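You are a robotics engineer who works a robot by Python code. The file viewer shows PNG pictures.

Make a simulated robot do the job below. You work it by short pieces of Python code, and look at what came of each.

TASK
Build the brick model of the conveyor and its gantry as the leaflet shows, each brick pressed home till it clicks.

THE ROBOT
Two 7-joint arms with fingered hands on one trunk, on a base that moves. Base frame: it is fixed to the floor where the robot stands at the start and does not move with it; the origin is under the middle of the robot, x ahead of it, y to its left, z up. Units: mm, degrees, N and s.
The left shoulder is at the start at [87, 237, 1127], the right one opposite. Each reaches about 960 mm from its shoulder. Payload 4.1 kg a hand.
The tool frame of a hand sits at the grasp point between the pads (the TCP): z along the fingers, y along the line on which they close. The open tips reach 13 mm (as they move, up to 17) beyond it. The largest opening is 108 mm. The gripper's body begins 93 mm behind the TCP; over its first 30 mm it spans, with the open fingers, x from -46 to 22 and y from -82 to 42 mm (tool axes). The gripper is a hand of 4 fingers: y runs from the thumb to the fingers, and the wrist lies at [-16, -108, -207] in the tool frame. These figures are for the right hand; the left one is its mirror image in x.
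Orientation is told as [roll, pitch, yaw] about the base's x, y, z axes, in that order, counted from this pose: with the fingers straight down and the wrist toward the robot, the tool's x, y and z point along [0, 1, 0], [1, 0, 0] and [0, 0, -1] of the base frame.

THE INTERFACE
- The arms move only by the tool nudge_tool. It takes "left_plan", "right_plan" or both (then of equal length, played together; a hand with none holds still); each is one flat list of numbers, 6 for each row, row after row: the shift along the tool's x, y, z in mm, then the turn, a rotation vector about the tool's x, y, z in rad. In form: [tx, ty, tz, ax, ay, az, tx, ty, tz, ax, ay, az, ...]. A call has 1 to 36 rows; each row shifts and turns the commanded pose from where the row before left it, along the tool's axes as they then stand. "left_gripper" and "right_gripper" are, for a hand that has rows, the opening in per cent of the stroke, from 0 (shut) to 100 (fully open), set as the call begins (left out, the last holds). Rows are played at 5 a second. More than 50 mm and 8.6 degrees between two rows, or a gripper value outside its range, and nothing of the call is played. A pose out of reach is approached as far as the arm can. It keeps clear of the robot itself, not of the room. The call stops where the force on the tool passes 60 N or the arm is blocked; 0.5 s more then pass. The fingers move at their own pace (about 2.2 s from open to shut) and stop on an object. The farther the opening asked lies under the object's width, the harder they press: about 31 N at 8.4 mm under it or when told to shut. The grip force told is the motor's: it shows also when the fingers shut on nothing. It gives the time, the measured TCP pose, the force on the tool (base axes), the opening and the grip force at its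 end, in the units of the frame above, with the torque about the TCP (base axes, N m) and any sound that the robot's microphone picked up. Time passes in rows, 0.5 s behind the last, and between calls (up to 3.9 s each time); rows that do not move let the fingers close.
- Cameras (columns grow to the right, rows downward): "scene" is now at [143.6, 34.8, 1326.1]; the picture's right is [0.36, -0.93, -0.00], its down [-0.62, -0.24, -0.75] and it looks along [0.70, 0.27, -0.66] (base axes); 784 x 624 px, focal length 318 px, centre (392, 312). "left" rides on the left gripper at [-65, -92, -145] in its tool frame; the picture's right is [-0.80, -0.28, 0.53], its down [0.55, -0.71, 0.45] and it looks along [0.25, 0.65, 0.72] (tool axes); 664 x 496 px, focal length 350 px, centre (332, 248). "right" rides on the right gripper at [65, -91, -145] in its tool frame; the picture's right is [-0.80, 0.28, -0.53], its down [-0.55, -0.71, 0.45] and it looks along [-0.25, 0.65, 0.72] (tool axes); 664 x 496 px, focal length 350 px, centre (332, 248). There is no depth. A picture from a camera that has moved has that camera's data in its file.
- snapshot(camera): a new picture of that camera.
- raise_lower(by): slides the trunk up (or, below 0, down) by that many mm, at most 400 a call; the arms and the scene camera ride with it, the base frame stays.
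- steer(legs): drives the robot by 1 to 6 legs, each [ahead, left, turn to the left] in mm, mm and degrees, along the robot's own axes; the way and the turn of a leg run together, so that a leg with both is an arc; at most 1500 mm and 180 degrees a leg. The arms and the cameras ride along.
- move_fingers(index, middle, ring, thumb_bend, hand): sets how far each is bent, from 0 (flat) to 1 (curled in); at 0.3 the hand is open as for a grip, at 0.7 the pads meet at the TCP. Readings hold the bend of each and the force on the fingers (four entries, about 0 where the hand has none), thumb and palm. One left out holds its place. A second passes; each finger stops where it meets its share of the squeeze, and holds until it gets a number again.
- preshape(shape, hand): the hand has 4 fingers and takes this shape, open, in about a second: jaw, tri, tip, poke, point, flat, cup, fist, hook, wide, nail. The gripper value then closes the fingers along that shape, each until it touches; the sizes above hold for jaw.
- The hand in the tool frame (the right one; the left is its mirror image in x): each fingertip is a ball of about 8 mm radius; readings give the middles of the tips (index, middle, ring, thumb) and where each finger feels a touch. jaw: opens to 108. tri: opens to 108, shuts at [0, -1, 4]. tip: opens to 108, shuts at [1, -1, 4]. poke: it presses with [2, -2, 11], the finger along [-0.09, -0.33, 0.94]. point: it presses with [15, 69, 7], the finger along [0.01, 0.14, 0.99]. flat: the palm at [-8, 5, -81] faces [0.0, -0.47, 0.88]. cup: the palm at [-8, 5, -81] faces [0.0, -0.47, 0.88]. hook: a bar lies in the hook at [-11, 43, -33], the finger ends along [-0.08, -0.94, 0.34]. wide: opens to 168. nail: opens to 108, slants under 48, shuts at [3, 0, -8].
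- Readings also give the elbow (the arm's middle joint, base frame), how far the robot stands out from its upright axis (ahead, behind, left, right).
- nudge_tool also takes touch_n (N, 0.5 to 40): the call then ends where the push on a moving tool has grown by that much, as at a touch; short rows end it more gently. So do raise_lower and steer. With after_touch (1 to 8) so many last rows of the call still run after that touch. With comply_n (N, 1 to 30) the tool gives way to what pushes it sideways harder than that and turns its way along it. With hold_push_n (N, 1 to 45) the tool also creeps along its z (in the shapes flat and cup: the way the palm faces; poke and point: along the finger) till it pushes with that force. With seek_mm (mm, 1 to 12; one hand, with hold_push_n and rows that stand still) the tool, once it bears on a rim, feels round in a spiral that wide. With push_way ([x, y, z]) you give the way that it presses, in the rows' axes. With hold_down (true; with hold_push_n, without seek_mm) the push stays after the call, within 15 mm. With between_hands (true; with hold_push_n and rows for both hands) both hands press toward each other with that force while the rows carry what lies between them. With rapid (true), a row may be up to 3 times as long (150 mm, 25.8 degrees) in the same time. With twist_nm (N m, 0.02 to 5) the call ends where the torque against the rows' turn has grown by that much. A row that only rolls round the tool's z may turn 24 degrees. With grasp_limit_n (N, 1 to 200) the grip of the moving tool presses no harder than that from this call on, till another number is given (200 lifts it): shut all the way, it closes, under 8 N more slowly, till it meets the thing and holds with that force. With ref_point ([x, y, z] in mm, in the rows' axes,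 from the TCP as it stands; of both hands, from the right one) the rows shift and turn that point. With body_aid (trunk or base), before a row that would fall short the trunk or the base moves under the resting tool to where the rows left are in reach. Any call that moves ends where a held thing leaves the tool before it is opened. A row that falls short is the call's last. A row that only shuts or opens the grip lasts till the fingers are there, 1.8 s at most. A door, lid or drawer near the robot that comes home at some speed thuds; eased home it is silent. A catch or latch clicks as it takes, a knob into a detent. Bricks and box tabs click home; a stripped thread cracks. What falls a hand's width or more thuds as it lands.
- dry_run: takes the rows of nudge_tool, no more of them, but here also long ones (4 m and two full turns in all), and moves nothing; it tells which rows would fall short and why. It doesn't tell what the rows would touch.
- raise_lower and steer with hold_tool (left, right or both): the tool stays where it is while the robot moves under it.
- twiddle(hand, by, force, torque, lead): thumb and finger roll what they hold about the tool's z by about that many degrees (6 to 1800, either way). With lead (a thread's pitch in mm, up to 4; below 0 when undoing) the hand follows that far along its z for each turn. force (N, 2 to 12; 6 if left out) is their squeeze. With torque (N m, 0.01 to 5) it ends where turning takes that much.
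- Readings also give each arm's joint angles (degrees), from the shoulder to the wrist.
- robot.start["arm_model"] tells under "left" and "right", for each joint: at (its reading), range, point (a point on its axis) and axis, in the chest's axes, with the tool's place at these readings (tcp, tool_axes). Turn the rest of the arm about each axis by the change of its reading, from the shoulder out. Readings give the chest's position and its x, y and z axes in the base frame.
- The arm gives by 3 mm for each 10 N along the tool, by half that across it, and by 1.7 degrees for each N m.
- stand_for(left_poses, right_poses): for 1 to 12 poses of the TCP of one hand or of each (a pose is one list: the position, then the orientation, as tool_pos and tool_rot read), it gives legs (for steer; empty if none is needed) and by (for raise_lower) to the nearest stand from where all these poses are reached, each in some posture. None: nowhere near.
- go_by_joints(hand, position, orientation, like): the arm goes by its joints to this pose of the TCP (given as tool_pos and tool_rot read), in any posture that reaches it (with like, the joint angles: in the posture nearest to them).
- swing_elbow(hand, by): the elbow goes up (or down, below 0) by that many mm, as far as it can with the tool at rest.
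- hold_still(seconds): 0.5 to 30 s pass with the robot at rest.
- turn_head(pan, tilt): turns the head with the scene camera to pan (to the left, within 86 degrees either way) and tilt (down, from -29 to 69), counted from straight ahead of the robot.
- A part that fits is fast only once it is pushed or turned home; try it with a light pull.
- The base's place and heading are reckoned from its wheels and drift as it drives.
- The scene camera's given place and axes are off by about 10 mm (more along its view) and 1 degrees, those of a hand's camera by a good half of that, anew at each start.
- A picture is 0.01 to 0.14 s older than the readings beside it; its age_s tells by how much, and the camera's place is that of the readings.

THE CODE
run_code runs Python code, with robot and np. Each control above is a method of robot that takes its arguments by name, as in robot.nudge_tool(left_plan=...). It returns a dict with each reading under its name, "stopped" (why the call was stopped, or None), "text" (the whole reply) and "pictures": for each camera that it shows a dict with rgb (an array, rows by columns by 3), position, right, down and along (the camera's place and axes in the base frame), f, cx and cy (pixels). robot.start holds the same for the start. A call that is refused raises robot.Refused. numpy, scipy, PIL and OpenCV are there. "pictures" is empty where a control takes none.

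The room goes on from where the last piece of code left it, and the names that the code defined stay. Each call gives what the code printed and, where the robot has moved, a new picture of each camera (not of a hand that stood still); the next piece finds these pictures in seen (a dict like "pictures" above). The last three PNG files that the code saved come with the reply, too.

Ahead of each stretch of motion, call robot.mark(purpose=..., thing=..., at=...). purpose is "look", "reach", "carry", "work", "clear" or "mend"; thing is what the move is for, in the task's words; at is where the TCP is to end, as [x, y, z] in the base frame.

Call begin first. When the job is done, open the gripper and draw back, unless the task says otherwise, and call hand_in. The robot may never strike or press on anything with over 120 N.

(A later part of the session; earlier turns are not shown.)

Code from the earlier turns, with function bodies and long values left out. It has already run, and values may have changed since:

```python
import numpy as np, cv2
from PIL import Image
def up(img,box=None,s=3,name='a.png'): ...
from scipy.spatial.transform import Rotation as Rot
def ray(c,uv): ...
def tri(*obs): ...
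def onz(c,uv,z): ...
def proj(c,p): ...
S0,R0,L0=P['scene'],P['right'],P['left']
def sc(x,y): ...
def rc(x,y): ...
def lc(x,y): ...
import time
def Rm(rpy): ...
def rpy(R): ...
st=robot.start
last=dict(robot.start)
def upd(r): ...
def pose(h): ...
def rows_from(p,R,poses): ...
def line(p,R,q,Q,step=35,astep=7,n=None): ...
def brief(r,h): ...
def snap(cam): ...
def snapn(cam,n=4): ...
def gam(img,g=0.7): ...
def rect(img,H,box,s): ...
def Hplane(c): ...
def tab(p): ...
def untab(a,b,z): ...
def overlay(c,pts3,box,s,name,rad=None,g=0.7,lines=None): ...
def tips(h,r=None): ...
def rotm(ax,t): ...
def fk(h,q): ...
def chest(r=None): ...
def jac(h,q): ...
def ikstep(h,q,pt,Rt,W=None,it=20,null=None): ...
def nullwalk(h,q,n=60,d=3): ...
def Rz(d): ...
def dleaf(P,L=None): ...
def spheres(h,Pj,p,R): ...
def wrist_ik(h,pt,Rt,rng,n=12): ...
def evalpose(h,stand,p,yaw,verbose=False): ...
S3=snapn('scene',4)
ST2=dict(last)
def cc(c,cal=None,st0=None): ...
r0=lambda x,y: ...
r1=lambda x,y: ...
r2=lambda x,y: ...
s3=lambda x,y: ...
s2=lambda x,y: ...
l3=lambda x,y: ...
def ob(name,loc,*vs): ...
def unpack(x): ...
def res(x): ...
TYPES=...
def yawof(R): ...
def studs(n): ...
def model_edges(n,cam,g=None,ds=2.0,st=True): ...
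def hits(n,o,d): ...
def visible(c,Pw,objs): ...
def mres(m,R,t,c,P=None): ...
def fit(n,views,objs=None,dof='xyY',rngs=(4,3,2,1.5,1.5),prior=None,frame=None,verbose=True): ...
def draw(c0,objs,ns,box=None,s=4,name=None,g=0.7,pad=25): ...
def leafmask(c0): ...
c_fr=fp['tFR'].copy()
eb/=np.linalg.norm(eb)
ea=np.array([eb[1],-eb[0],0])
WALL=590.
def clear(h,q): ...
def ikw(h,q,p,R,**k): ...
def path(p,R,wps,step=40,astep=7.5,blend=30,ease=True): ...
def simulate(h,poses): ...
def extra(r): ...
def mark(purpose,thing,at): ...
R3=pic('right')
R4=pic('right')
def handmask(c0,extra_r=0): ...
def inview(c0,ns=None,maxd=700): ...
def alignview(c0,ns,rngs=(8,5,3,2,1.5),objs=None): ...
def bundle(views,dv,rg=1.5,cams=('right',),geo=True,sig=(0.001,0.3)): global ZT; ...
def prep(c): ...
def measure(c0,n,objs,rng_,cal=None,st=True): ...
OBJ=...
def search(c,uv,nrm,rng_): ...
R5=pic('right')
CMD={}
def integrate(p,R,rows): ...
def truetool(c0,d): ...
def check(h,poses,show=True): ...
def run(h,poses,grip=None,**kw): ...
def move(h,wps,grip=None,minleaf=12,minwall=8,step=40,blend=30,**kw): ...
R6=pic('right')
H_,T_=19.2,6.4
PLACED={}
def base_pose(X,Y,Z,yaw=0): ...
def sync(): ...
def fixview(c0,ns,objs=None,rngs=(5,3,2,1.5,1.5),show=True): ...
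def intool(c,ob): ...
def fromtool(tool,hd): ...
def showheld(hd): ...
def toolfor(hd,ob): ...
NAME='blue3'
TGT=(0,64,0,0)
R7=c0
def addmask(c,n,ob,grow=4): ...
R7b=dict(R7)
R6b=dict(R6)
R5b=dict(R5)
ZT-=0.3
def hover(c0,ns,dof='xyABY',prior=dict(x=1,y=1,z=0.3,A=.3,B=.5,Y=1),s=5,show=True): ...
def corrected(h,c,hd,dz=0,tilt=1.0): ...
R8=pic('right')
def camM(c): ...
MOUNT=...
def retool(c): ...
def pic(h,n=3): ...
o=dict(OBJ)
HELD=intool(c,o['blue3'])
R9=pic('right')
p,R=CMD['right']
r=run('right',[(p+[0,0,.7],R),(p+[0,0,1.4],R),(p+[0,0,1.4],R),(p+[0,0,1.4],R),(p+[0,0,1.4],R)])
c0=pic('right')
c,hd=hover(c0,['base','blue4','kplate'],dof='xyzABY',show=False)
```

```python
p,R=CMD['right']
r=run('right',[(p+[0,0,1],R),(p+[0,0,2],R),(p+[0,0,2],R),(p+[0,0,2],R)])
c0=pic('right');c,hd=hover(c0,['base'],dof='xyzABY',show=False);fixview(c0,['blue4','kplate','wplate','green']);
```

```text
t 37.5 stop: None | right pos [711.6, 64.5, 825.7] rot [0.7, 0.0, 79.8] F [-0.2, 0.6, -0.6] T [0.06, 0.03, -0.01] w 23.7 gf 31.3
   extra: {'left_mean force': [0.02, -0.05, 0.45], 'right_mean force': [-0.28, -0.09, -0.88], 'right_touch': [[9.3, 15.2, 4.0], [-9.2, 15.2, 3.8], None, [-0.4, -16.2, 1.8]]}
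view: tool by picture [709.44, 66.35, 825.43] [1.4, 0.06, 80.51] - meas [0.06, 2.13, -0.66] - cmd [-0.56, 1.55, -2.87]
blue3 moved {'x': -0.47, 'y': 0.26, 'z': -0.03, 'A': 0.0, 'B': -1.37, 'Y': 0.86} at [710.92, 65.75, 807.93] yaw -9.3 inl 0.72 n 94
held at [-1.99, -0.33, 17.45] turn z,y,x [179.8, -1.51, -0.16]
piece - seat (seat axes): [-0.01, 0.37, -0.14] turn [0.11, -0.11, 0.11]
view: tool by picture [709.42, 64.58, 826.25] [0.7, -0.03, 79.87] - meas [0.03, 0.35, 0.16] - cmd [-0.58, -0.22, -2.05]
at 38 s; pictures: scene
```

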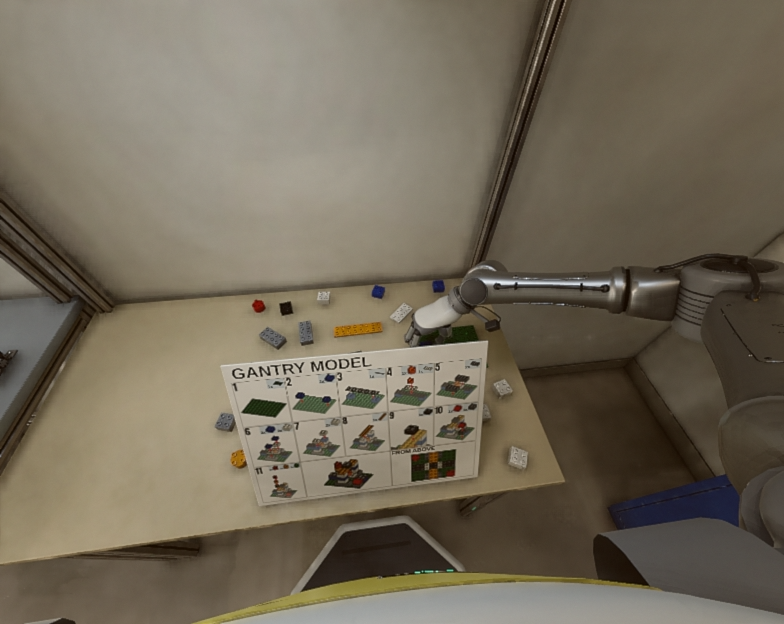

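```python
for c_,uv in ((R4,(46,318)),(R4,(252,97)),(R7,(162,186)),(R7,(313,38)),(R3,(124,380)),(R3,(224,232)),(R7,(62,323)),(R4,(290,71))):print(tab(onz(cc(c_),uv,ZT+2)))
up(gam(R3['rgb']),(0,60,320,470),3,'a.png')
```

```text
[210.  261.2 803.8]
[210.7 517.3 803.8]
[208.4 259.8 803.8]
[209.8 517.3 803.8]
[209.1 261.2 803.8]
[210.  515.4 803.8]
[218.8 175.5 803.8]
[221.7 599.  803.8]
at 38 s; pictures: a.png
```

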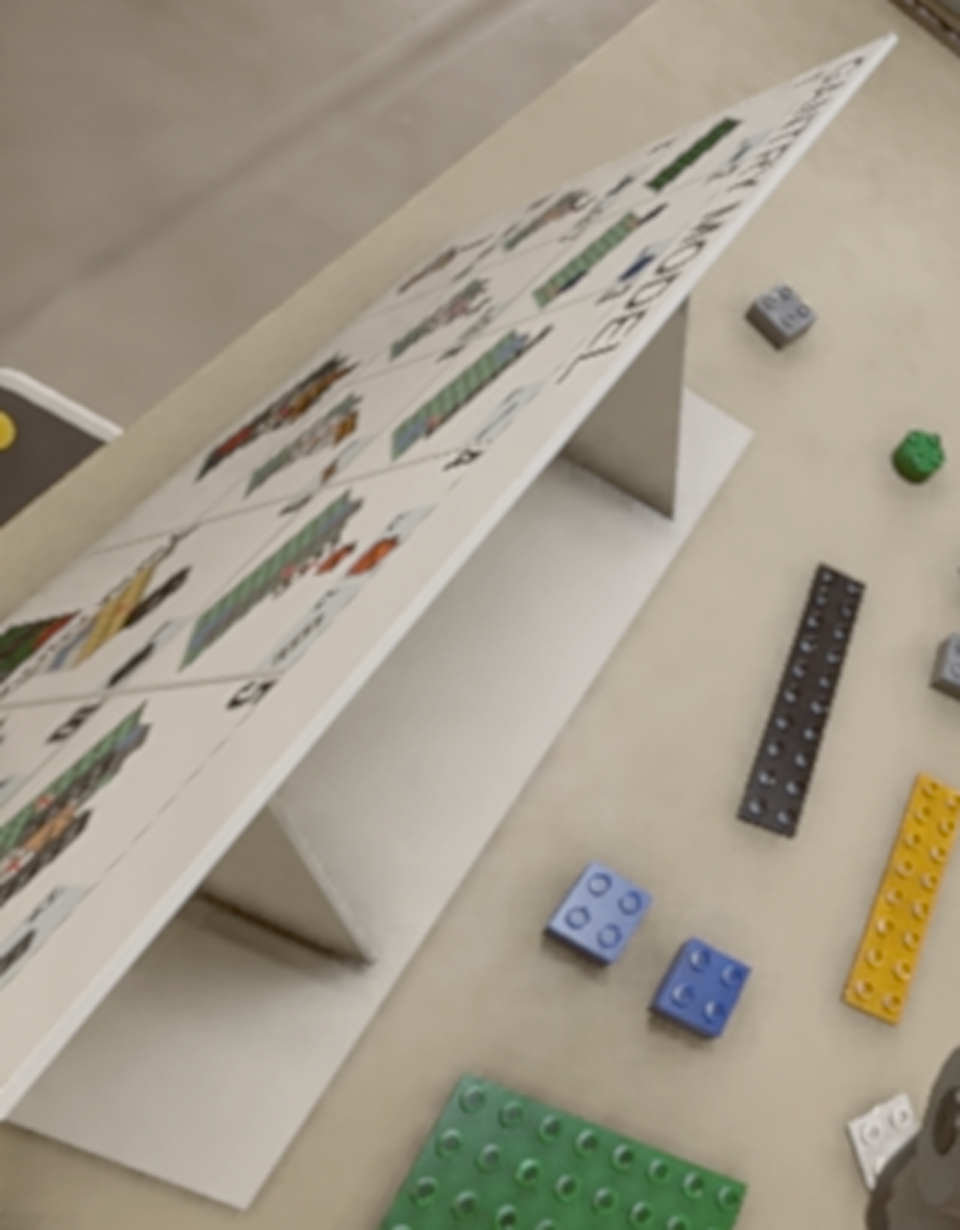

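```python
def onb(c_,uv,b):
    o,d=ray(cc(c_),uv);return tab(o+d*(b-(o-c_fr)@eb)/(d@eb))
print(onb(R3,(270/3,60+808/3),261),onb(R7,(130,0),260),onb(R3,(688/3,60+305/3),517),onb(R4,(262,0),517))
GUS=np.array([untab(a+(a2-a)*t,b,z+(z2-z)*t) for b in(261,517) for (a,z,a2,z2) in[(211,803,160,1020),(180,803,140,990),(150,803,120,955)] for t in np.linspace(0,1,25)])
def clear(h,q):
    cp,cR=chest();p,R,Pj,_=fk(h,q);S,r=spheres(h,Pj@cR.T+cp,cR@p+cp,cR@R)
    dl=np.minimum(dleaf(S),np.linalg.norm(S[:,None]-GUS[None],axis=2).min(1))-r;dw=WALL-(S-c_fr)@ea-r
    return dl.min(),int(dl.argmin()),dw.min(),cR@p+cp,cR@Pj[3]+cp
def grasp_pose(n,h,yaw,zg=17,off=(0,0)):
    R_,t_=OBJ[n];Rg=Rm([0,0,yaw]);s=1 if h=='right' else -1
    return t_+[0,0,zg]-Rg@np.array([s*(-1.0+off[0]),-0.6+off[1],0]),Rg
def go(h,poses,grip=None,minleaf=12,minwall=8,**kw):
    l,w,s=check(h,poses)
    if l<minleaf or w<minwall or s:raise Exception('not moved: %s %s %s'%(l,w,s))
    r=run(h,poses,grip,**kw);print('   real clear',np.round(clear(h,last[h+'_joint angles'])[:3]),'elbow',last[h+'_elbow'],'q',last[h+'_joint angles']);return r
PLACED['blue3']=TGT;sync()
p,R=CMD['right'];p=p-[0,0,2.5]
mark('clear','blue 2x2 brick (step 2)',p+[0,0,30])
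r=run('right',[(p,R)]*4,grip=46)
tg,Rg=grasp_pose('blue4','right',yawof(OBJ['blue4'][0])+90)
mark('reach','second blue 2x2 brick (step 2)',tg)
r=move('right',[(p+[0,0,32],R),(tg+[0,0,38],Rg),(tg,Rg)],step=25,blend=15)
c0=pic('right');c=fixview(c0,['kplate','green','greyA','greyB','yplate','wplate','blue4'])
o=dict(OBJ);fit('blue4',[c],objs=o);showheld(intool(c,o['blue4']))
draw(c,OBJ,['blue4','blue3','base'],box=(200,220,460,496),s=4,name='a.png')
```

```text
[164.9 261.  948.5] [180.3 260.  890.8] [167.9 517.  948.7] [186.5 517.  885.4]
t 38.8 stop: None | right pos [710.8, 66.0, 824.2] rot [0.7, 0.0, 79.8] F [0.5, 0.3, -0.2] T [0.0, 0.01, 0.0] w 49.2 gf 0.0
   extra: {'left_mean force': [0.15, 0.09, 0.05], 'right_mean force': [-0.19, 0.33, 0.4]}
rows 8 ik True leaf 19 (row 7, part 17) wall 192 end elbow [ 461. -189. 1160.] q [ 50.  48. -84. 109.  67. -35. -15.] | short: None
t 40.9 stop: None | right pos [678.5, 161.1, 818.3] rot [0.1, -0.1, 75.0] F [-0.4, -0.5, 0.5] T [0.01, -0.01, -0.01] w 50.8 gf 0.0
   real clear [ 17.  17. 255.] elbow [454.3, -192.4, 1157.7] q [49.6, 48.0, -82.8, 110.0, 66.0, -35.0, -14.7]
view: tool by picture [678.38, 161.33, 818.26] [0.06, -0.14, 74.94] - meas [-0.39, 0.37, 1.02] - cmd [-0.53, 1.14, -0.52]
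blue4 moved {'x': -0.04, 'y': -0.07, 'Y': -0.25} at [679.69, 159.27, 801.77] yaw -15.3 inl 0.68 n 166
held at [-1.81, -1.69, 16.48] turn z,y,x [-179.71, -0.06, 0.14]
at 41 s; pictures: scene, right, a.png
```

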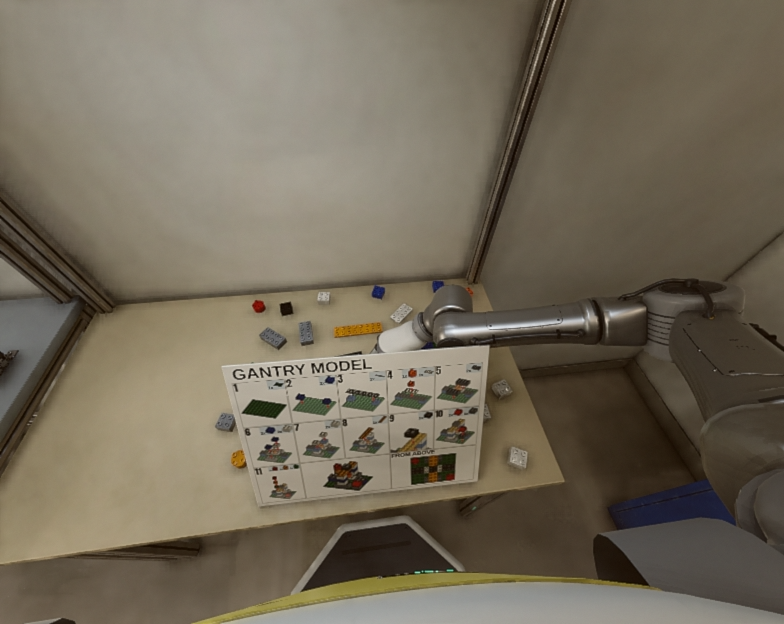

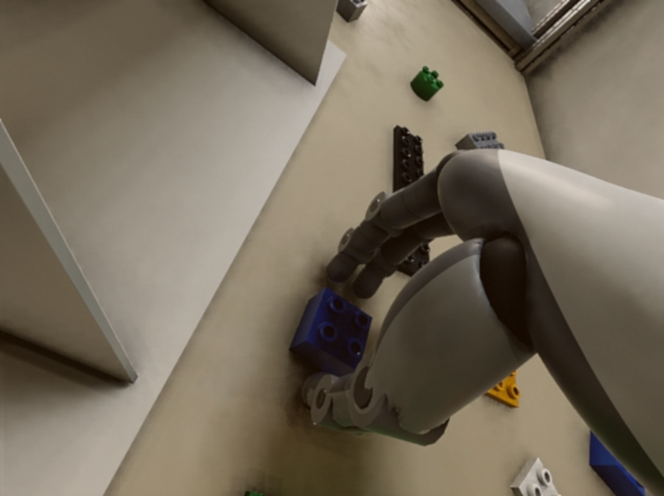

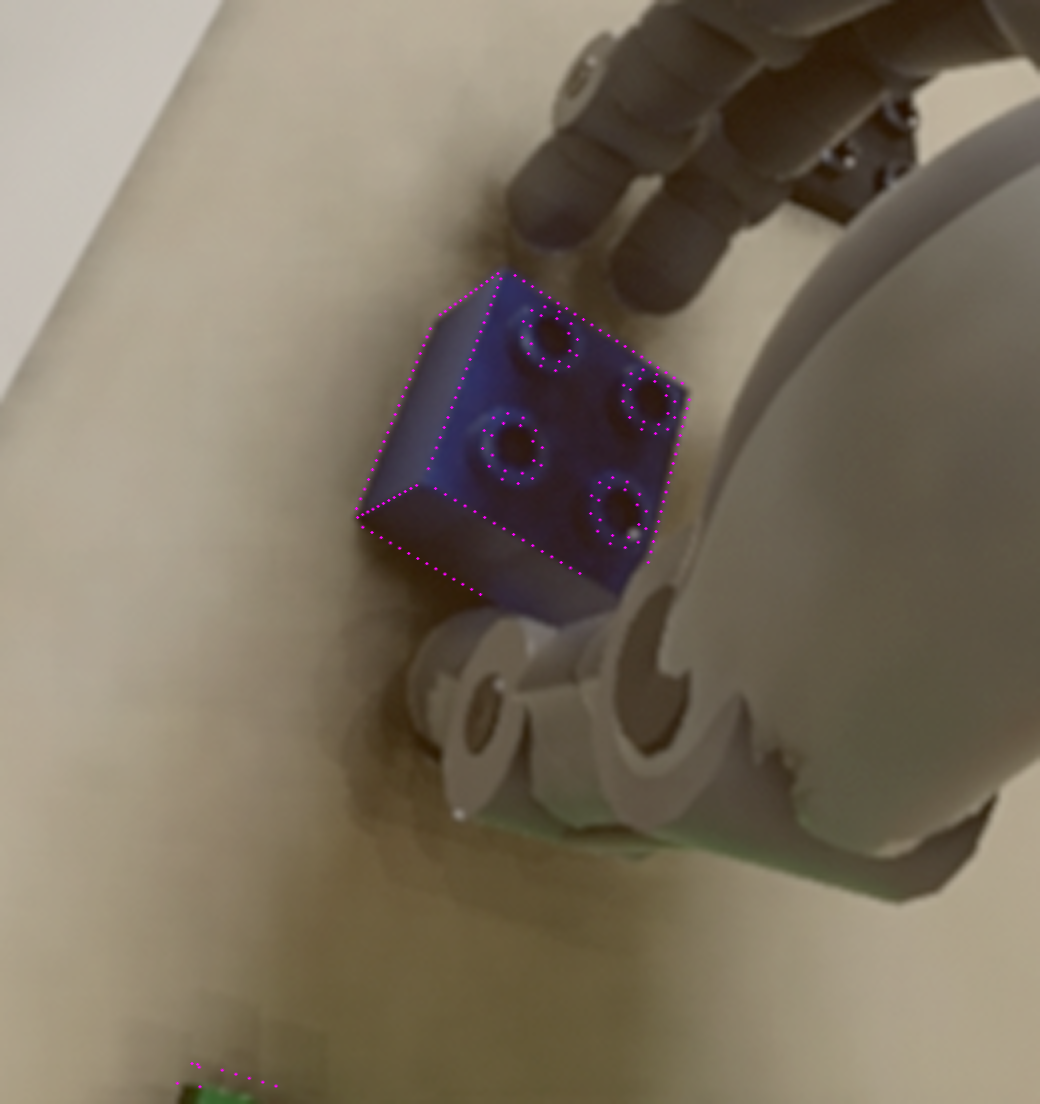

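```python
def grip(h,n,refs,rows=1,shift=(0,0,0),**kw):
    global HELD,NAME
    p,R=CMD[h];r=run(h,[(p+R@np.array(shift,float),R)]*rows,grip=0,**kw)
    c0=pic(h);cb=dict(c0);addmask(cb,n,OBJ[n],8)
    o=dict(OBJ);c=fixview(cb,refs,objs=o) if refs else cb;c['mask']=c0['mask']
    fit(n,[c],objs=o,rngs=(6,4,3,2,1.5));HELD=intool(c,o[n]);showheld(HELD);NAME=n
    draw(c,o,[n],s=5 if max(TYPES[n][:2])<=4 else 3,name='b.png',pad=40)
    del OBJ[n];return c
def refit_base(c0,ns=None,rngs=(8,5,3,2,1.5)):
    """move the model in the plane to where the picture shows it"""
    ns=ns or ['base']+list(PLACED)
    o=dict(OBJ)
    if NAME and NAME not in OBJ:o[NAME]=fromtool(c0['tool'],HELD)
    c=fixview(c0,ns,objs=o,rngs=rngs,show=False);p0,R0_=c0['tool'];p,R=c['tool']
    pm=(p0+c0['meas'][0])/2;Q=R0_@R.T;Rb,tb=OBJ['base']
    # keep the model's point under the tool where the readings put it
    dy=yawof(Q);t2=pm+Rz(dy)@(tb-p);t2[2]=ZT;OBJ['base']=(Rz(dy)@Rb,t2);sync()
    print('base moved',(t2-tb).round(2).tolist(),'turn %.2f'%dy,'now',t2,'%.2f'%yawof(OBJ['base'][0]))
c=grip('right','blue4',['kplate','green','greyB','yplate','wplate'])
```

```text
t 42.4 stop: None | right pos [678.7, 160.9, 818.6] rot [0.0, -0.1, 75.0] F [0.4, -0.3, -0.2] T [0.02, 0.0, 0.01] w 27.0 gf 31.2
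   extra: {'left_mean force': [-0.21, 0.03, -0.07], 'right_mean force': [0.05, -0.27, -0.12], 'right_touch': [[8.7, 13.7, 3.8], [-9.6, 12.3, 3.8], None, [-1.6, -19.1, 3.3]]}
view: tool by picture [678.96, 161.06, 818.07] [-0.08, -0.21, 75.02] - meas [0.0, 0.25, 0.55] - cmd [0.05, 0.87, -0.7]
blue4 moved {'x': 0.14, 'y': -1.56, 'Y': -0.18} at [679.86, 157.78, 801.77] yaw -15.3 inl 0.72 n 97
held at [-1.69, -2.99, 16.29] turn z,y,x [-179.7, 0.08, 0.21]
at 42 s; pictures: scene, right, b.png
```

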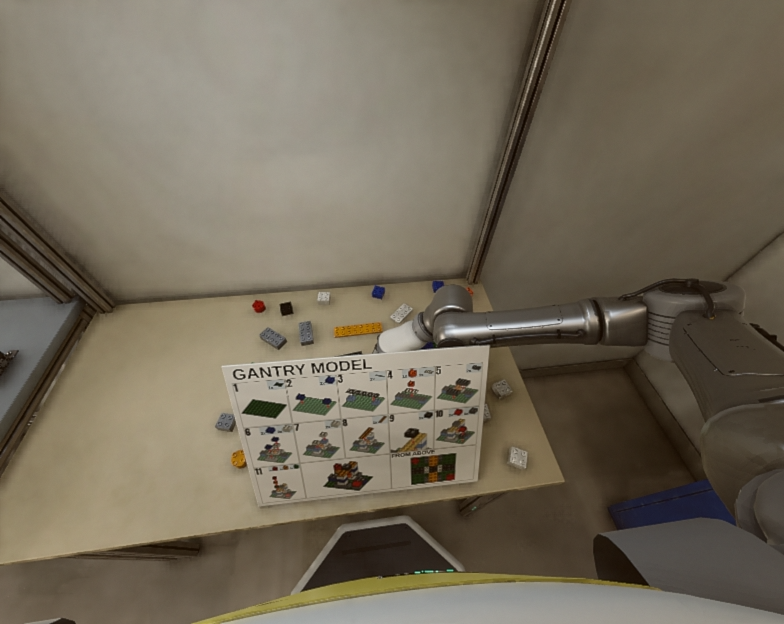

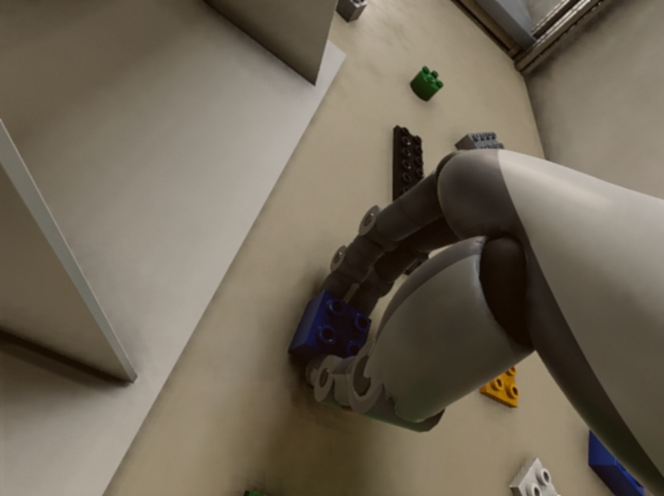

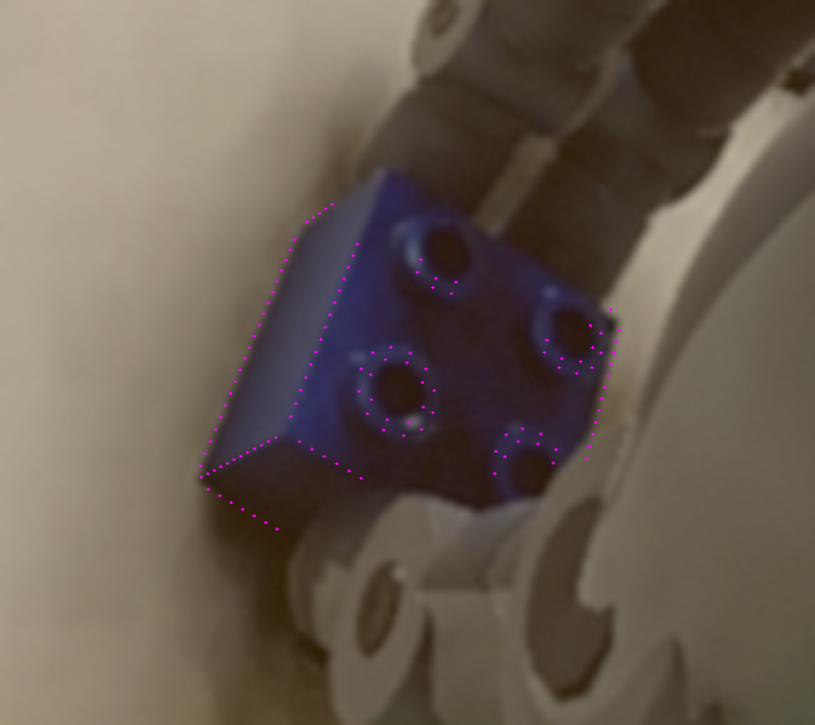

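```python
TGT=(0,-64,0,0)
OBJ['base']=(OBJ['base'][0],OBJ['base'][1]+[0,-1.8,0]);sync()
p,R=toolfor(HELD,base_pose(*TGT));R=Rm([0,0,rpy(R)[2]]);p0,R0_=CMD['right']
mark('carry','second blue 2x2 brick (step 2)',p)
r=move('right',[(p0+ea*22+[0,0,46],R0_),(p+[0,0,42],R),(p+[0,0,8],R)],step=30,blend=20)
c0=pic('right');refit_base(c0)
c,hd=hover(c0,['base','blue3'])
```

```text
rows 12 ik True leaf 25 (row 0, part 17) wall 190 end elbow [ 404. -249. 1217.] q [ 49.  63. -73.  93. 112. -47. -71.] | short: None
t 45.3 stop: None | right pos [689.2, -60.2, 830.1] rot [0.0, 0.1, 80.7] F [0.4, 0.2, -0.8] T [0.01, 0.02, -0.02] w 21.9 gf 31.1
   extra: {'right_touch': [[8.9, 12.7, 3.7], [-9.3, 12.5, 4.3], None, [-1.2, -18.0, 3.0]]}
   real clear [164.  19. 195.] elbow [401.2, -253.2, 1215.5] q [48.7, 63.6, -72.9, 94.6, 112.1, -46.4, -70.6]
base moved [0.94, -0.06, 0.0] turn -0.50 now [701.4   0.4 801.8] -9.90
view: tool by picture [688.44, -60.15, 828.84] [-0.22, -0.29, 80.88] - meas [0.83, -0.01, -0.56] - cmd [-0.29, -0.62, -3.53]
blue4 moved {'x': 0.3, 'y': 0.36, 'A': 0.01, 'B': -0.13, 'Y': -0.01} at [689.49, -62.9, 812.54] yaw -9.4 inl 0.75 n 101
held at [-1.41, -2.63, 16.29] turn z,y,x [-179.71, -0.05, 0.22]
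piece - seat (seat axes): [-0.81, -0.38, 4.47] turn [0.07, -0.27, 0.48]
at 45 s; pictures: scene, right, a.png
```

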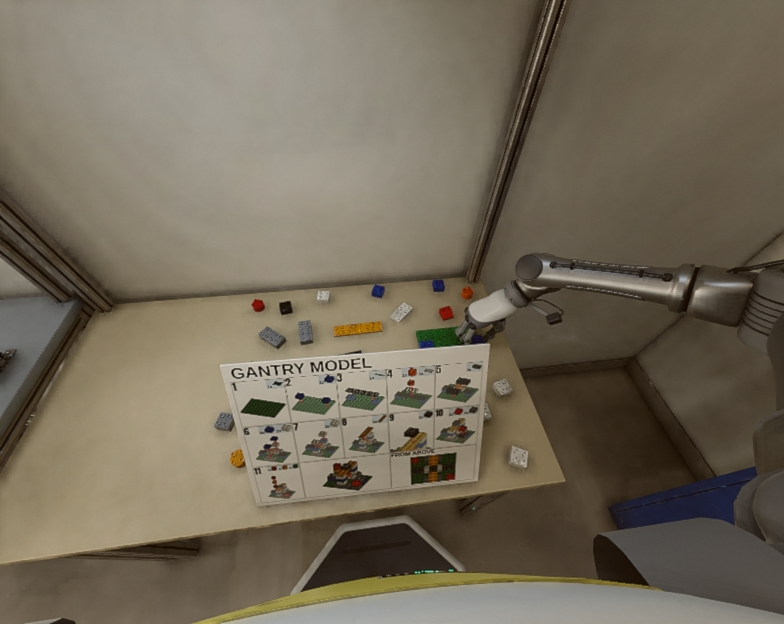

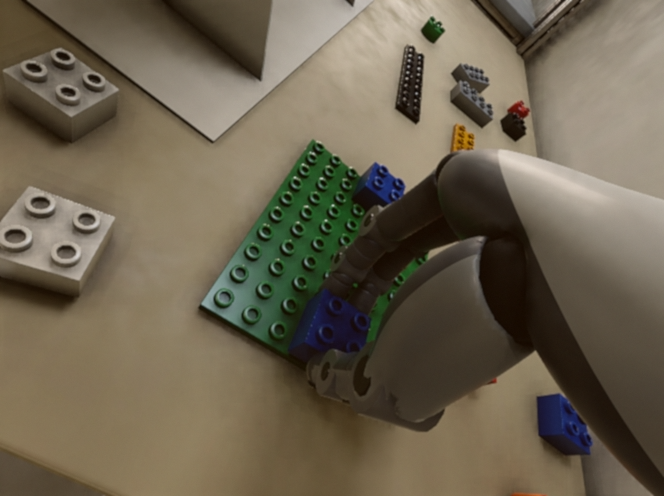

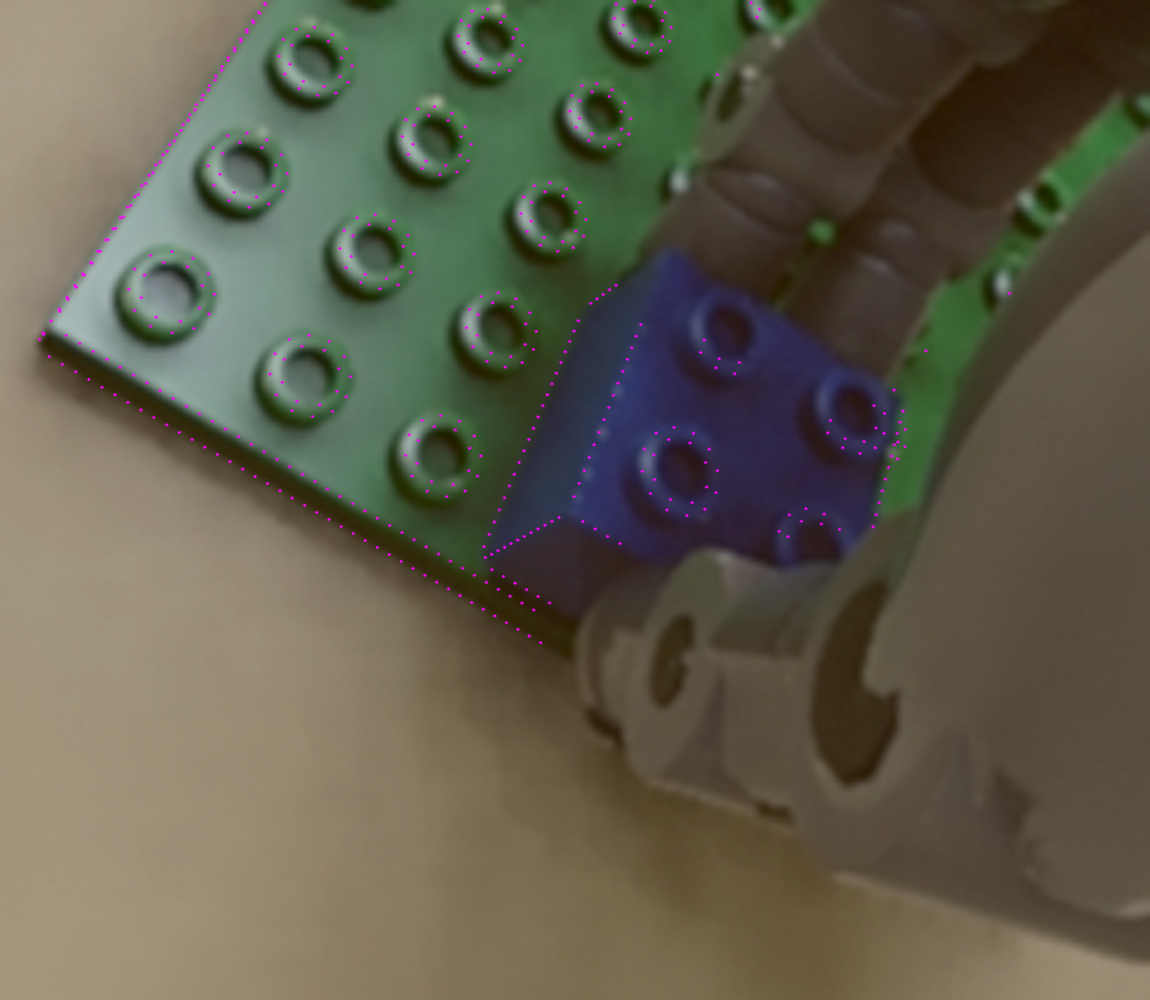

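```python
def press(h,c,hd,dz=4.0,F=25,n=8,**kw):
    p,R=corrected(h,c,hd,dz,tilt=0.5)
    r=run(h,[(p,R)]*n,hold_push_n=F,**kw);return r
mark('work','second blue 2x2 brick (step 2)',c['tool'][0]-[0,0,4.5])
r=press('right',c,hd,4.4)
c0=pic('right');c,hd=hover(c0,['base','blue3'])
```

```text
t 47.4 stop: None | right pos [689.2, -60.5, 823.0] rot [0.0, 0.2, 80.6] F [-7.8, -1.4, 26.0] T [-0.02, 0.06, 0.1] w 23.0 gf 31.4
   extra: {'left_mean force': [-0.04, 0.15, -0.04], 'right_mean force': [-5.02, -1.6, 20.86], 'right_touch': [[7.5, 13.0, 4.7], [-11.0, 12.4, 2.9], None, [-1.5, -18.9, 2.0]], 'heard': 'click'}
view: tool by picture [688.87, -59.55, 823.15] [-0.06, 0.04, 80.77] - meas [0.68, 1.01, -0.56] - cmd [-0.33, 0.95, 0.15]
blue4 moved {'x': -0.69, 'y': 0.66, 'A': -0.02, 'B': -0.83, 'Y': 0.1} at [691.0, -62.26, 806.86] yaw -9.6 inl 0.65 n 79
held at [-2.52, -2.33, 16.29] turn z,y,x [-179.59, -0.75, 0.19]
piece - seat (seat axes): [0.56, 0.51, -1.21] turn [-0.23, -0.81, 0.26]
at 47 s; pictures: scene, right, a.png
```

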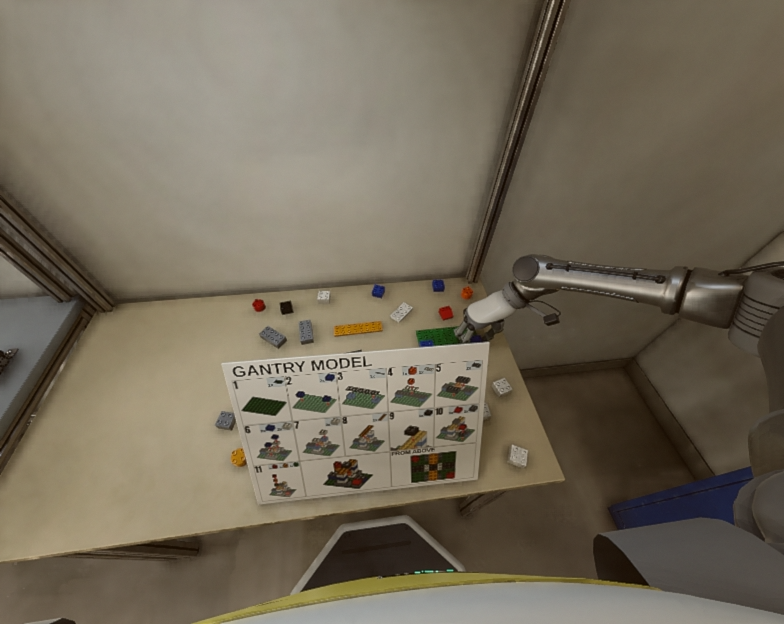

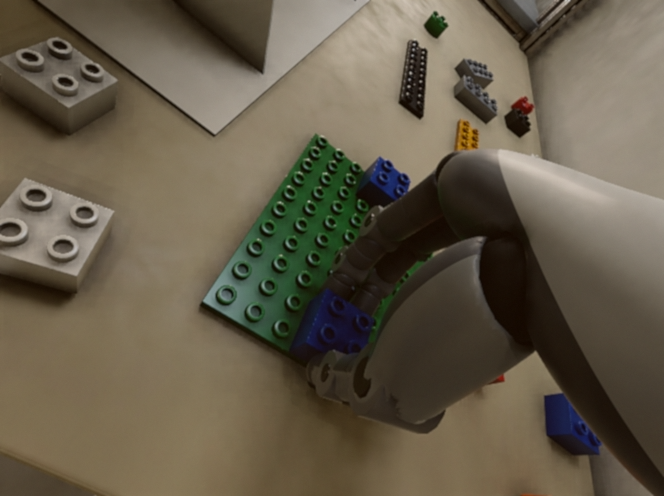

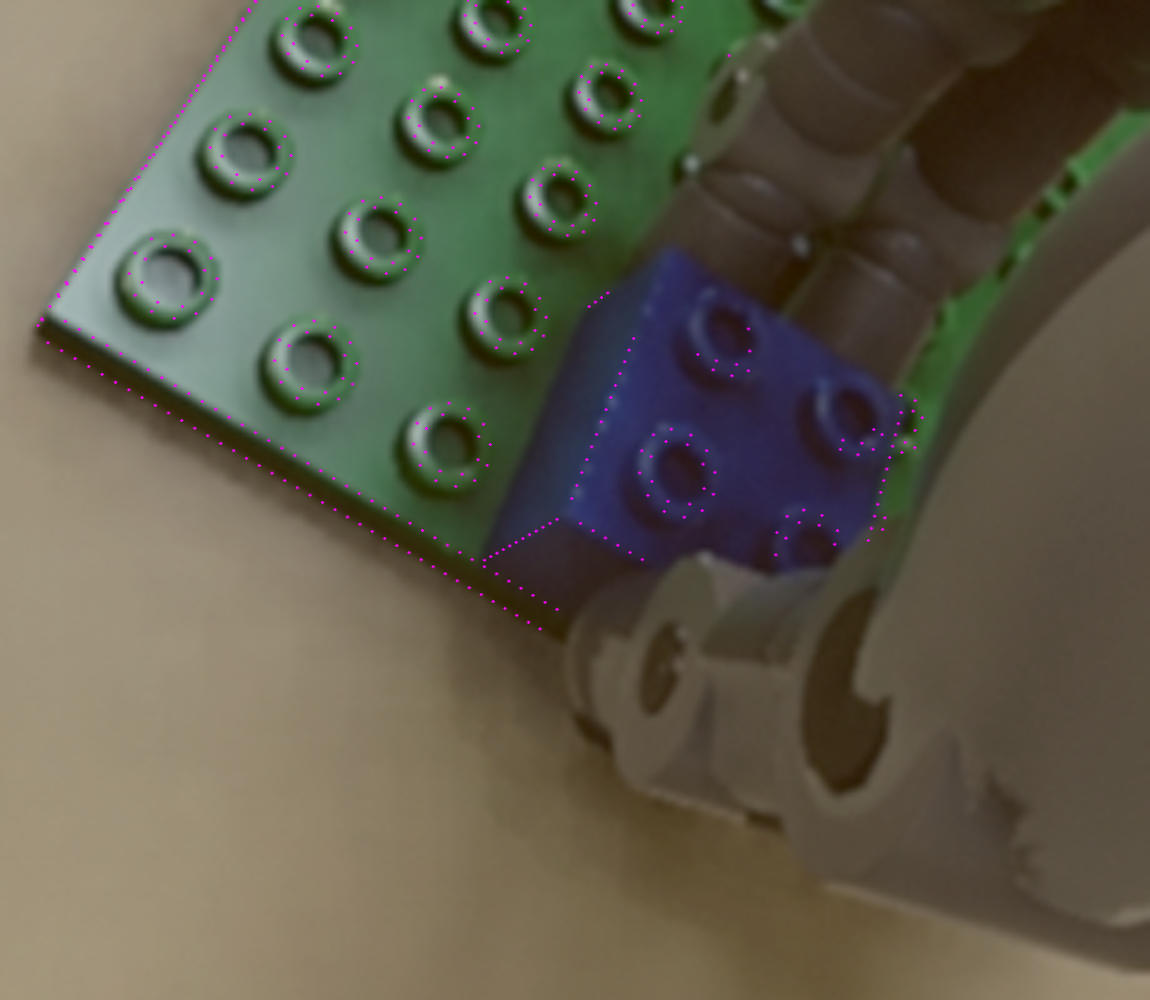

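```python
def getcmd(h):
    def T(row):
        d=robot.dry_run(**{h+'_plan':[float(x) for x in row]});return np.array(d[h+' fingertips at the last pose, as now bent (base frame)'],float)
    T0=T([0]*6);X=(T([600,0,0,0,0,0])-T0).mean(0);Z=(T0-T([0,0,-600,0,0,0])).mean(0)
    X/=np.linalg.norm(X);Z/=np.linalg.norm(Z);u,_,vt=np.linalg.svd(np.stack([X,np.cross(Z,X),Z],1));R=u@vt
    p=np.mean([T0]+[T([0,0,0]+list(np.eye(3)[k]*np.pi)) for k in range(3)],(0,1))
    return p,R
t0=time.time();p,R=getcmd('right');print(p,rpy(R).round(2).tolist(),time.time()-t0,CMD['right'][0])
PLACED['blue4']=TGT;refit_base(c0,['base','blue3']);sync();NAME=None
for n in ('kplate','wplate','yplate','orange'):print(n,OBJ[n][1],tab(OBJ[n][1]),yawof(OBJ[n][0]))
```

```text
[689.1 -59.5 813. ] [-0.0, 0.05, 80.55] 2.855586290359497 [689.2 -60.5 823. ]
base moved [-0.16, -0.96, 0.0] turn -0.02 now [701.2  -0.6 801.8] -9.91
kplate [749.  300.4 801.8] [318.8 462.3 801.8] -2.697485840313006
wplate [847.7  82.6 801.8] [455.9 266.4 801.8] 33.64947492596385
yplate [828.8 211.9 801.8] [413.5 389.9 801.8] -9.207667133541415
orange [ 856.1 -120.8  801.8] [501.6  67.9 801.8] 13.09943462997925
at 47 s; pictures: scene
```

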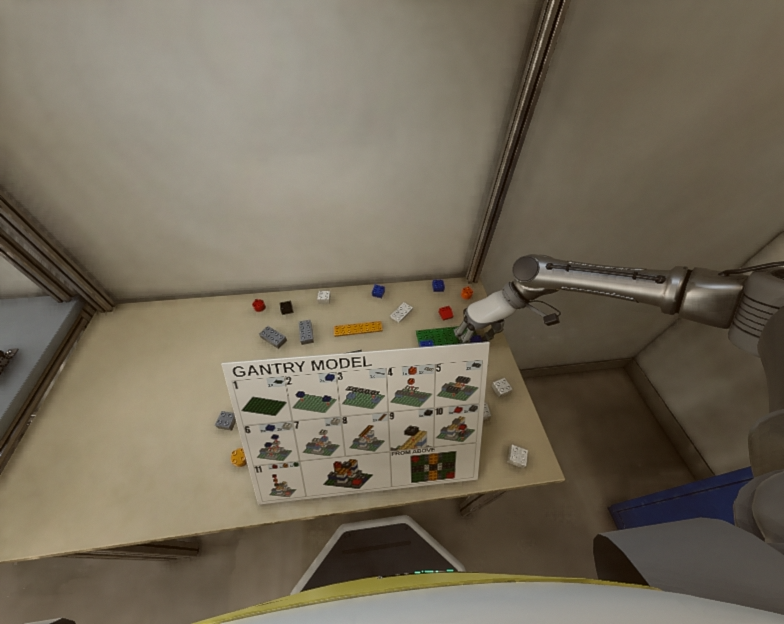

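```python
CMD['right']=getcmd('right')
def family(h,p,R,seed,n=14,d=12,every=2):
    q,ok=ikw(h,seed,p,R,it=80)
    if not ok:print('  no ik',q);return
    for qq in nullwalk(h,q,n=n,d=d)[::every]:
        c_=clear(h,qq);print('   q',qq.round(),'leaf %.0f part %d wall %.0f'%c_[:3],'elbow',tab(c_[4]).round())
t=OBJ['kplate'][1]+[0,0,6];tb=base_pose(0,0,H_+6)[1]
for nm,p,y,seed in [('pick177',t,177.3,[70,20,-80,50,120,-70,-150]),('place170',tb,170,[70,40,-80,70,140,-80,-140]),('pick-3',t,-2.7,[80,15,-120,100,30,-70,130]),('place-10',tb,-10,[50,60,-85,120,10,-65,95])]:
    print(nm);family('right',p,Rm([0,0,y]),seed)
S4=pic('scene');cp,cR=chest();p,R,Pj,_=fk('right',last['right_joint angles']);Sx,rx=spheres('right',Pj@cR.T+cp,cR@p+cp,cR@R)
c=cc(S4);box=(400,200,784,400);o=cv2.resize(gam(S4['rgb'])[box[1]:box[3],box[0]:box[2]],None,fx=4,fy=4,interpolation=cv2.INTER_CUBIC)
for q,rr in zip(Sx,rx):
    w=(q-c['position'])@c['along']
    if w>100:cv2.circle(o,tuple(int(v) for v in (proj(c,q)-box[:2])*4),int(rr*c['f']/w*4),(0,255,255),1,cv2.LINE_AA)
Image.fromarray(o).save('a.png')
```

```text
pick177
   q [  72.  -17.  -78.   12.   98.  -99. -148.] leaf 19 part 6 wall 111 elbow [ 145.  360. 1167.]
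   q [  70.  -17.  -61.   12.   81. -101. -148.] leaf 12 part 6 wall 111 elbow [ 145.  360. 1165.]
   q [  68.  -18.  -45.   14.   63. -103. -147.] leaf 3 part 6 wall 111 elbow [ 144.  357. 1160.]
   q [  65.  -17.  -37.   18.   54. -106. -146.] leaf -5 part 6 wall 111 elbow [ 144.  347. 1148.]
   q [  63.  -14.  -46.   26.   64. -107. -141.] leaf -2 part 6 wall 111 elbow [ 149.  327. 1136.]
   q [  65.  -10.  -61.   30.   80. -103. -138.] leaf 12 part 6 wall 111 elbow [ 161.  311. 1142.]
   q [  69.   -9.  -77.   30.   97.  -98. -138.] leaf 28 part 5 wall 111 elbow [ 171.  309. 1158.]
   q [  74.  -10.  -92.   27.  114.  -94. -141.] leaf 42 part 6 wall 111 elbow [ 173.  322. 1175.]
   q [  76.  -14. -104.   19.  127.  -94. -146.] leaf 40 part 6 wall 111 elbow [ 160.  346. 1177.]
   q [  74.  -16.  -96.   14.  117.  -96. -147.] leaf 29 part 6 wall 111 elbow [ 150.  356. 1170.]
   q [  72.  -17.  -80.   12.  100.  -99. -148.] leaf 20 part 6 wall 111 elbow [ 146.  360. 1167.]
   q [  70.  -17.  -63.   12.   83. -101. -148.] leaf 13 part 6 wall 111 elbow [ 145.  360. 1165.]
   q [  68.  -18.  -47.   13.   65. -103. -147.] leaf 5 part 6 wall 111 elbow [ 144.  357. 1161.]
   q [  65.  -17.  -37.   18.   54. -106. -146.] leaf -5 part 6 wall 111 elbow [ 144.  347. 1148.]
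   q [  63.  -14.  -44.   25.   62. -107. -142.] leaf -3 part 6 wall 111 elbow [ 148.  329. 1136.]
place170
   q [  47.   32.  -52.   77.   83. -113. -132.] leaf 63 part 6 wall 100 elbow [ 141.    9. 1104.]
   q [  55.   37.  -67.   77.   95. -103. -132.] leaf 89 part 6 wall 100 elbow [ 164.   -4. 1152.]
   q [  64.   39.  -83.   77.  106.  -92. -134.] leaf 111 part 19 wall 100 elbow [ 187.   -1. 1200.]
   q [  73.   38.  -99.   76.  117.  -83. -138.] leaf 111 part 19 wall 100 elbow [ 208.   19. 1245.]
   q [  81.   35. -114.   74.  130.  -75. -144.] leaf 111 part 19 wall 100 elbow [ 225.   52. 1282.]
   q [  87.   29. -128.   71.  144.  -69. -151.] leaf 111 part 19 wall 100 elbow [ 237.   95. 1307.]
   q [  91.   22. -141.   68.  159.  -66. -161.] leaf 111 part 19 wall 100 elbow [ 243.  141. 1318.]
pick-3
   q [ 10. -17. -33.  86. -27. -70.  30.] leaf -46 part 10 wall 215 elbow [-80. 282. 954.]
   q [ 16.  -6. -45.  88. -18. -75.  44.] leaf -53 part 9 wall 215 elbow [-39. 220. 948.]
   q [ 24.   4. -56.  90.  -9. -78.  58.] leaf -52 part 8 wall 215 elbow [ 12. 167. 962.]
   q [ 33.  11. -68.  92.  -0. -79.  72.] leaf -55 part 7 wall 215 elbow [ 67. 127. 995.]
   q [ 44.  17. -81.  94.   8. -77.  86.] leaf -56 part 6 wall 215 elbow [ 122.  107. 1043.]
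   q [ 55.  19. -95.  96.  15. -74. 100.] leaf -46 part 6 wall 215 elbow [ 170.  106. 1101.]
   q [  67.   19. -108.   97.   20.  -69.  114.] leaf -19 part 8 wall 215 elbow [ 207.  126. 1163.]
   q [  78.   16. -121.   97.   24.  -62.  128.] leaf -12 part 10 wall 215 elbow [ 230.  164. 1225.]
   q [  89.   10. -134.   98.   26.  -54.  143.] leaf -11 part 10 wall 215 elbow [ 236.  217. 1278.]
   q [  97.    2. -145.   97.   26.  -46.  158.] leaf -12 part 11 wall 215 elbow [ 225.  277. 1318.]
place-10
   q [  7. -12.   4. 109.  -9. -77.  -6.] leaf -48 part 10 wall 208 elbow [-89. 231. 937.]
   q [  5.   1.  -8. 110.  -4. -78.   9.] leaf -32 part 10 wall 208 elbow [-99. 150. 927.]
   q [  5.  15. -19. 111.   1. -76.  25.] leaf -13 part 10 wall 208 elbow [-95.  67. 938.]
   q [  8.  28. -31. 112.   6. -74.  40.] leaf -3 part 11 wall 208 elbow [-76.  -9. 968.]
   q [ 14.  39. -43. 113.   9. -70.  55.] leaf 2 part 12 wall 208 elbow [ -46.  -69. 1014.]
   q [ 22.  49. -57. 114.  10. -66.  69.] leaf 2 part 12 wall 208 elbow [  -9. -109. 1068.]
   q [ 33.  55. -72. 114.  10. -62.  83.] leaf 2 part 12 wall 208 elbow [  29. -128. 1122.]
   q [ 44.  59. -88. 114.   9. -58.  95.] leaf 2 part 12 wall 208 elbow [  67. -132. 1173.]
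   q [  56.   60. -104.  114.    7.  -55.  108.] leaf 2 part 12 wall 208 elbow [ 102. -122. 1219.]
   q [  68.   58. -119.  113.    4.  -52.  121.] leaf 2 part 12 wall 208 elbow [ 136. -101. 1263.]
   q [  78.   53. -134.  112.    0.  -49.  135.] leaf 2 part 12 wall 208 elbow [ 169.  -67. 1302.]
at 47 s; pictures: scene, a.png
```

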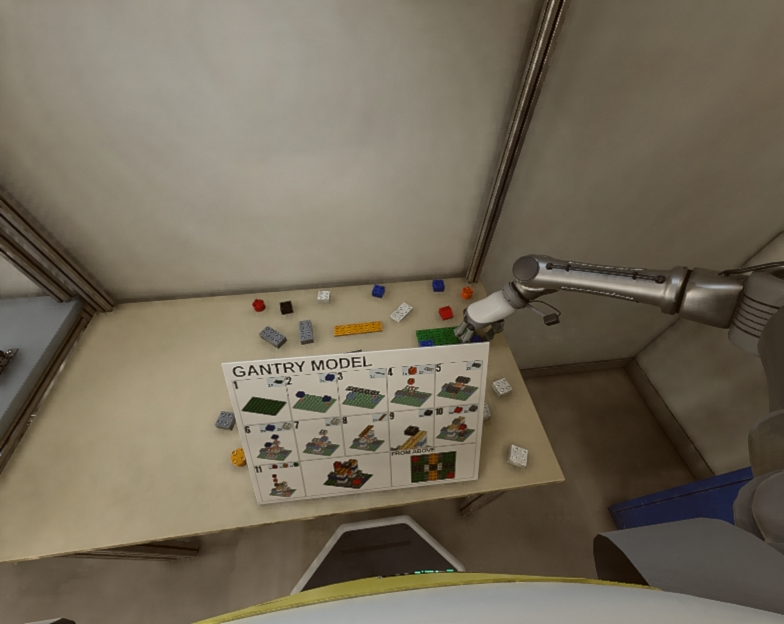

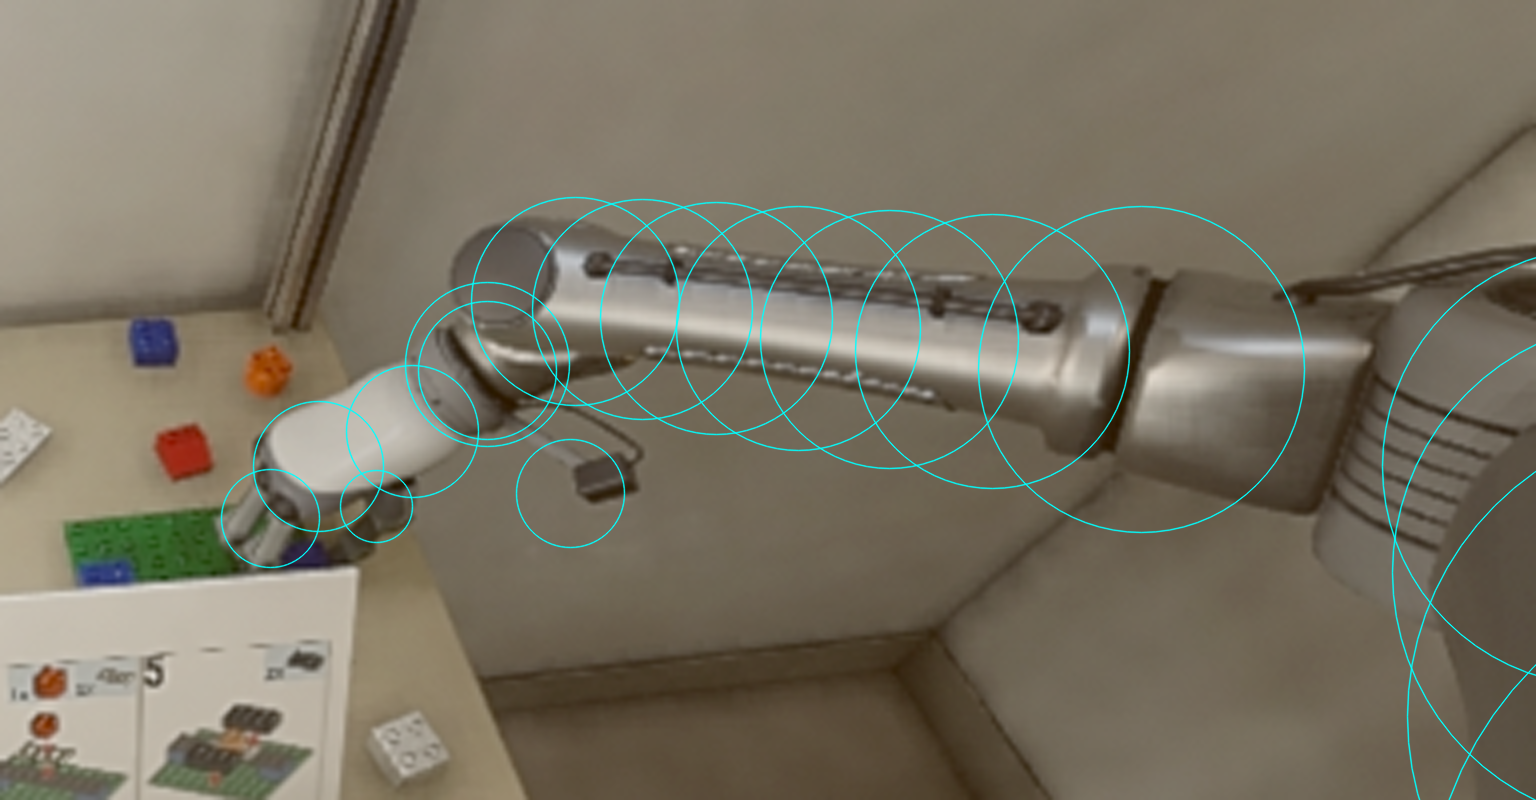

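```python
def armov(c0,stt,h,box,s):
    cp,cR=chest(stt);p,R,Pj,A=fk(h,stt[h+'_joint angles']);Pj=Pj@cR.T+cp;A=A@cR.T;c=cc(dict(c0,stand=1))
    o=cv2.resize(gam(c0['rgb'])[box[1]:box[3],box[0]:box[2]],None,fx=s,fy=s,interpolation=cv2.INTER_CUBIC)
    T=lambda q:tuple(int(v) for v in (proj(c,q)-box[:2])*s)
    for i in(4,5):cv2.line(o,T(Pj[i]),T(Pj[i+1]),(255,0,0),1)
    cv2.line(o,T(Pj[5]-50*A[5]),T(Pj[5]+50*A[5]),(0,255,0),1)
    cv2.circle(o,T(Pj[5]+50*A[5]),4,(0,255,0),1)
    w=(Pj[5]-c['position'])@c['along'];cv2.circle(o,T(Pj[5]),int(50*c['f']/w*s),(0,255,255),1)
    pt=np.array(stt[h+'_tool_pos']);Rt=Rm(stt[h+'_tool_rot']);sg=1 if h=='right' else -1
    cv2.circle(o,T(pt+Rt@[-16*sg,-108,-207]),5,(255,255,0),2);cv2.circle(o,T(pt+Rt@[65*sg,-91,-145]),5,(255,0,255),2)
    print(h,Rt.T@(Pj[5]-pt),Rt.T@A[5])
    return o
a=armov(S3,ST2,'right',(400,0,660,260),3);b=armov(S0 if 'cam' in S0 else dict(S0,cam='scene'),st,'left',(90,60,350,320),3);c_=armov(S4,last,'right',(430,220,604,394),4.5)
Image.fromarray(np.hstack([a,b,c_[:780,:780]])).save('a.png')
```

```text
right [ -16.8 -114.5 -211.1] [ 0.4 -0.7  0.6]
left [  15.4 -111.6 -208.2] [ 0.6  0.6 -0.5]
right [ -13.1 -108.1 -208.6] [-0.3 -0.8  0.6]
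at 47 s; pictures: none, as the robot has not moved
```

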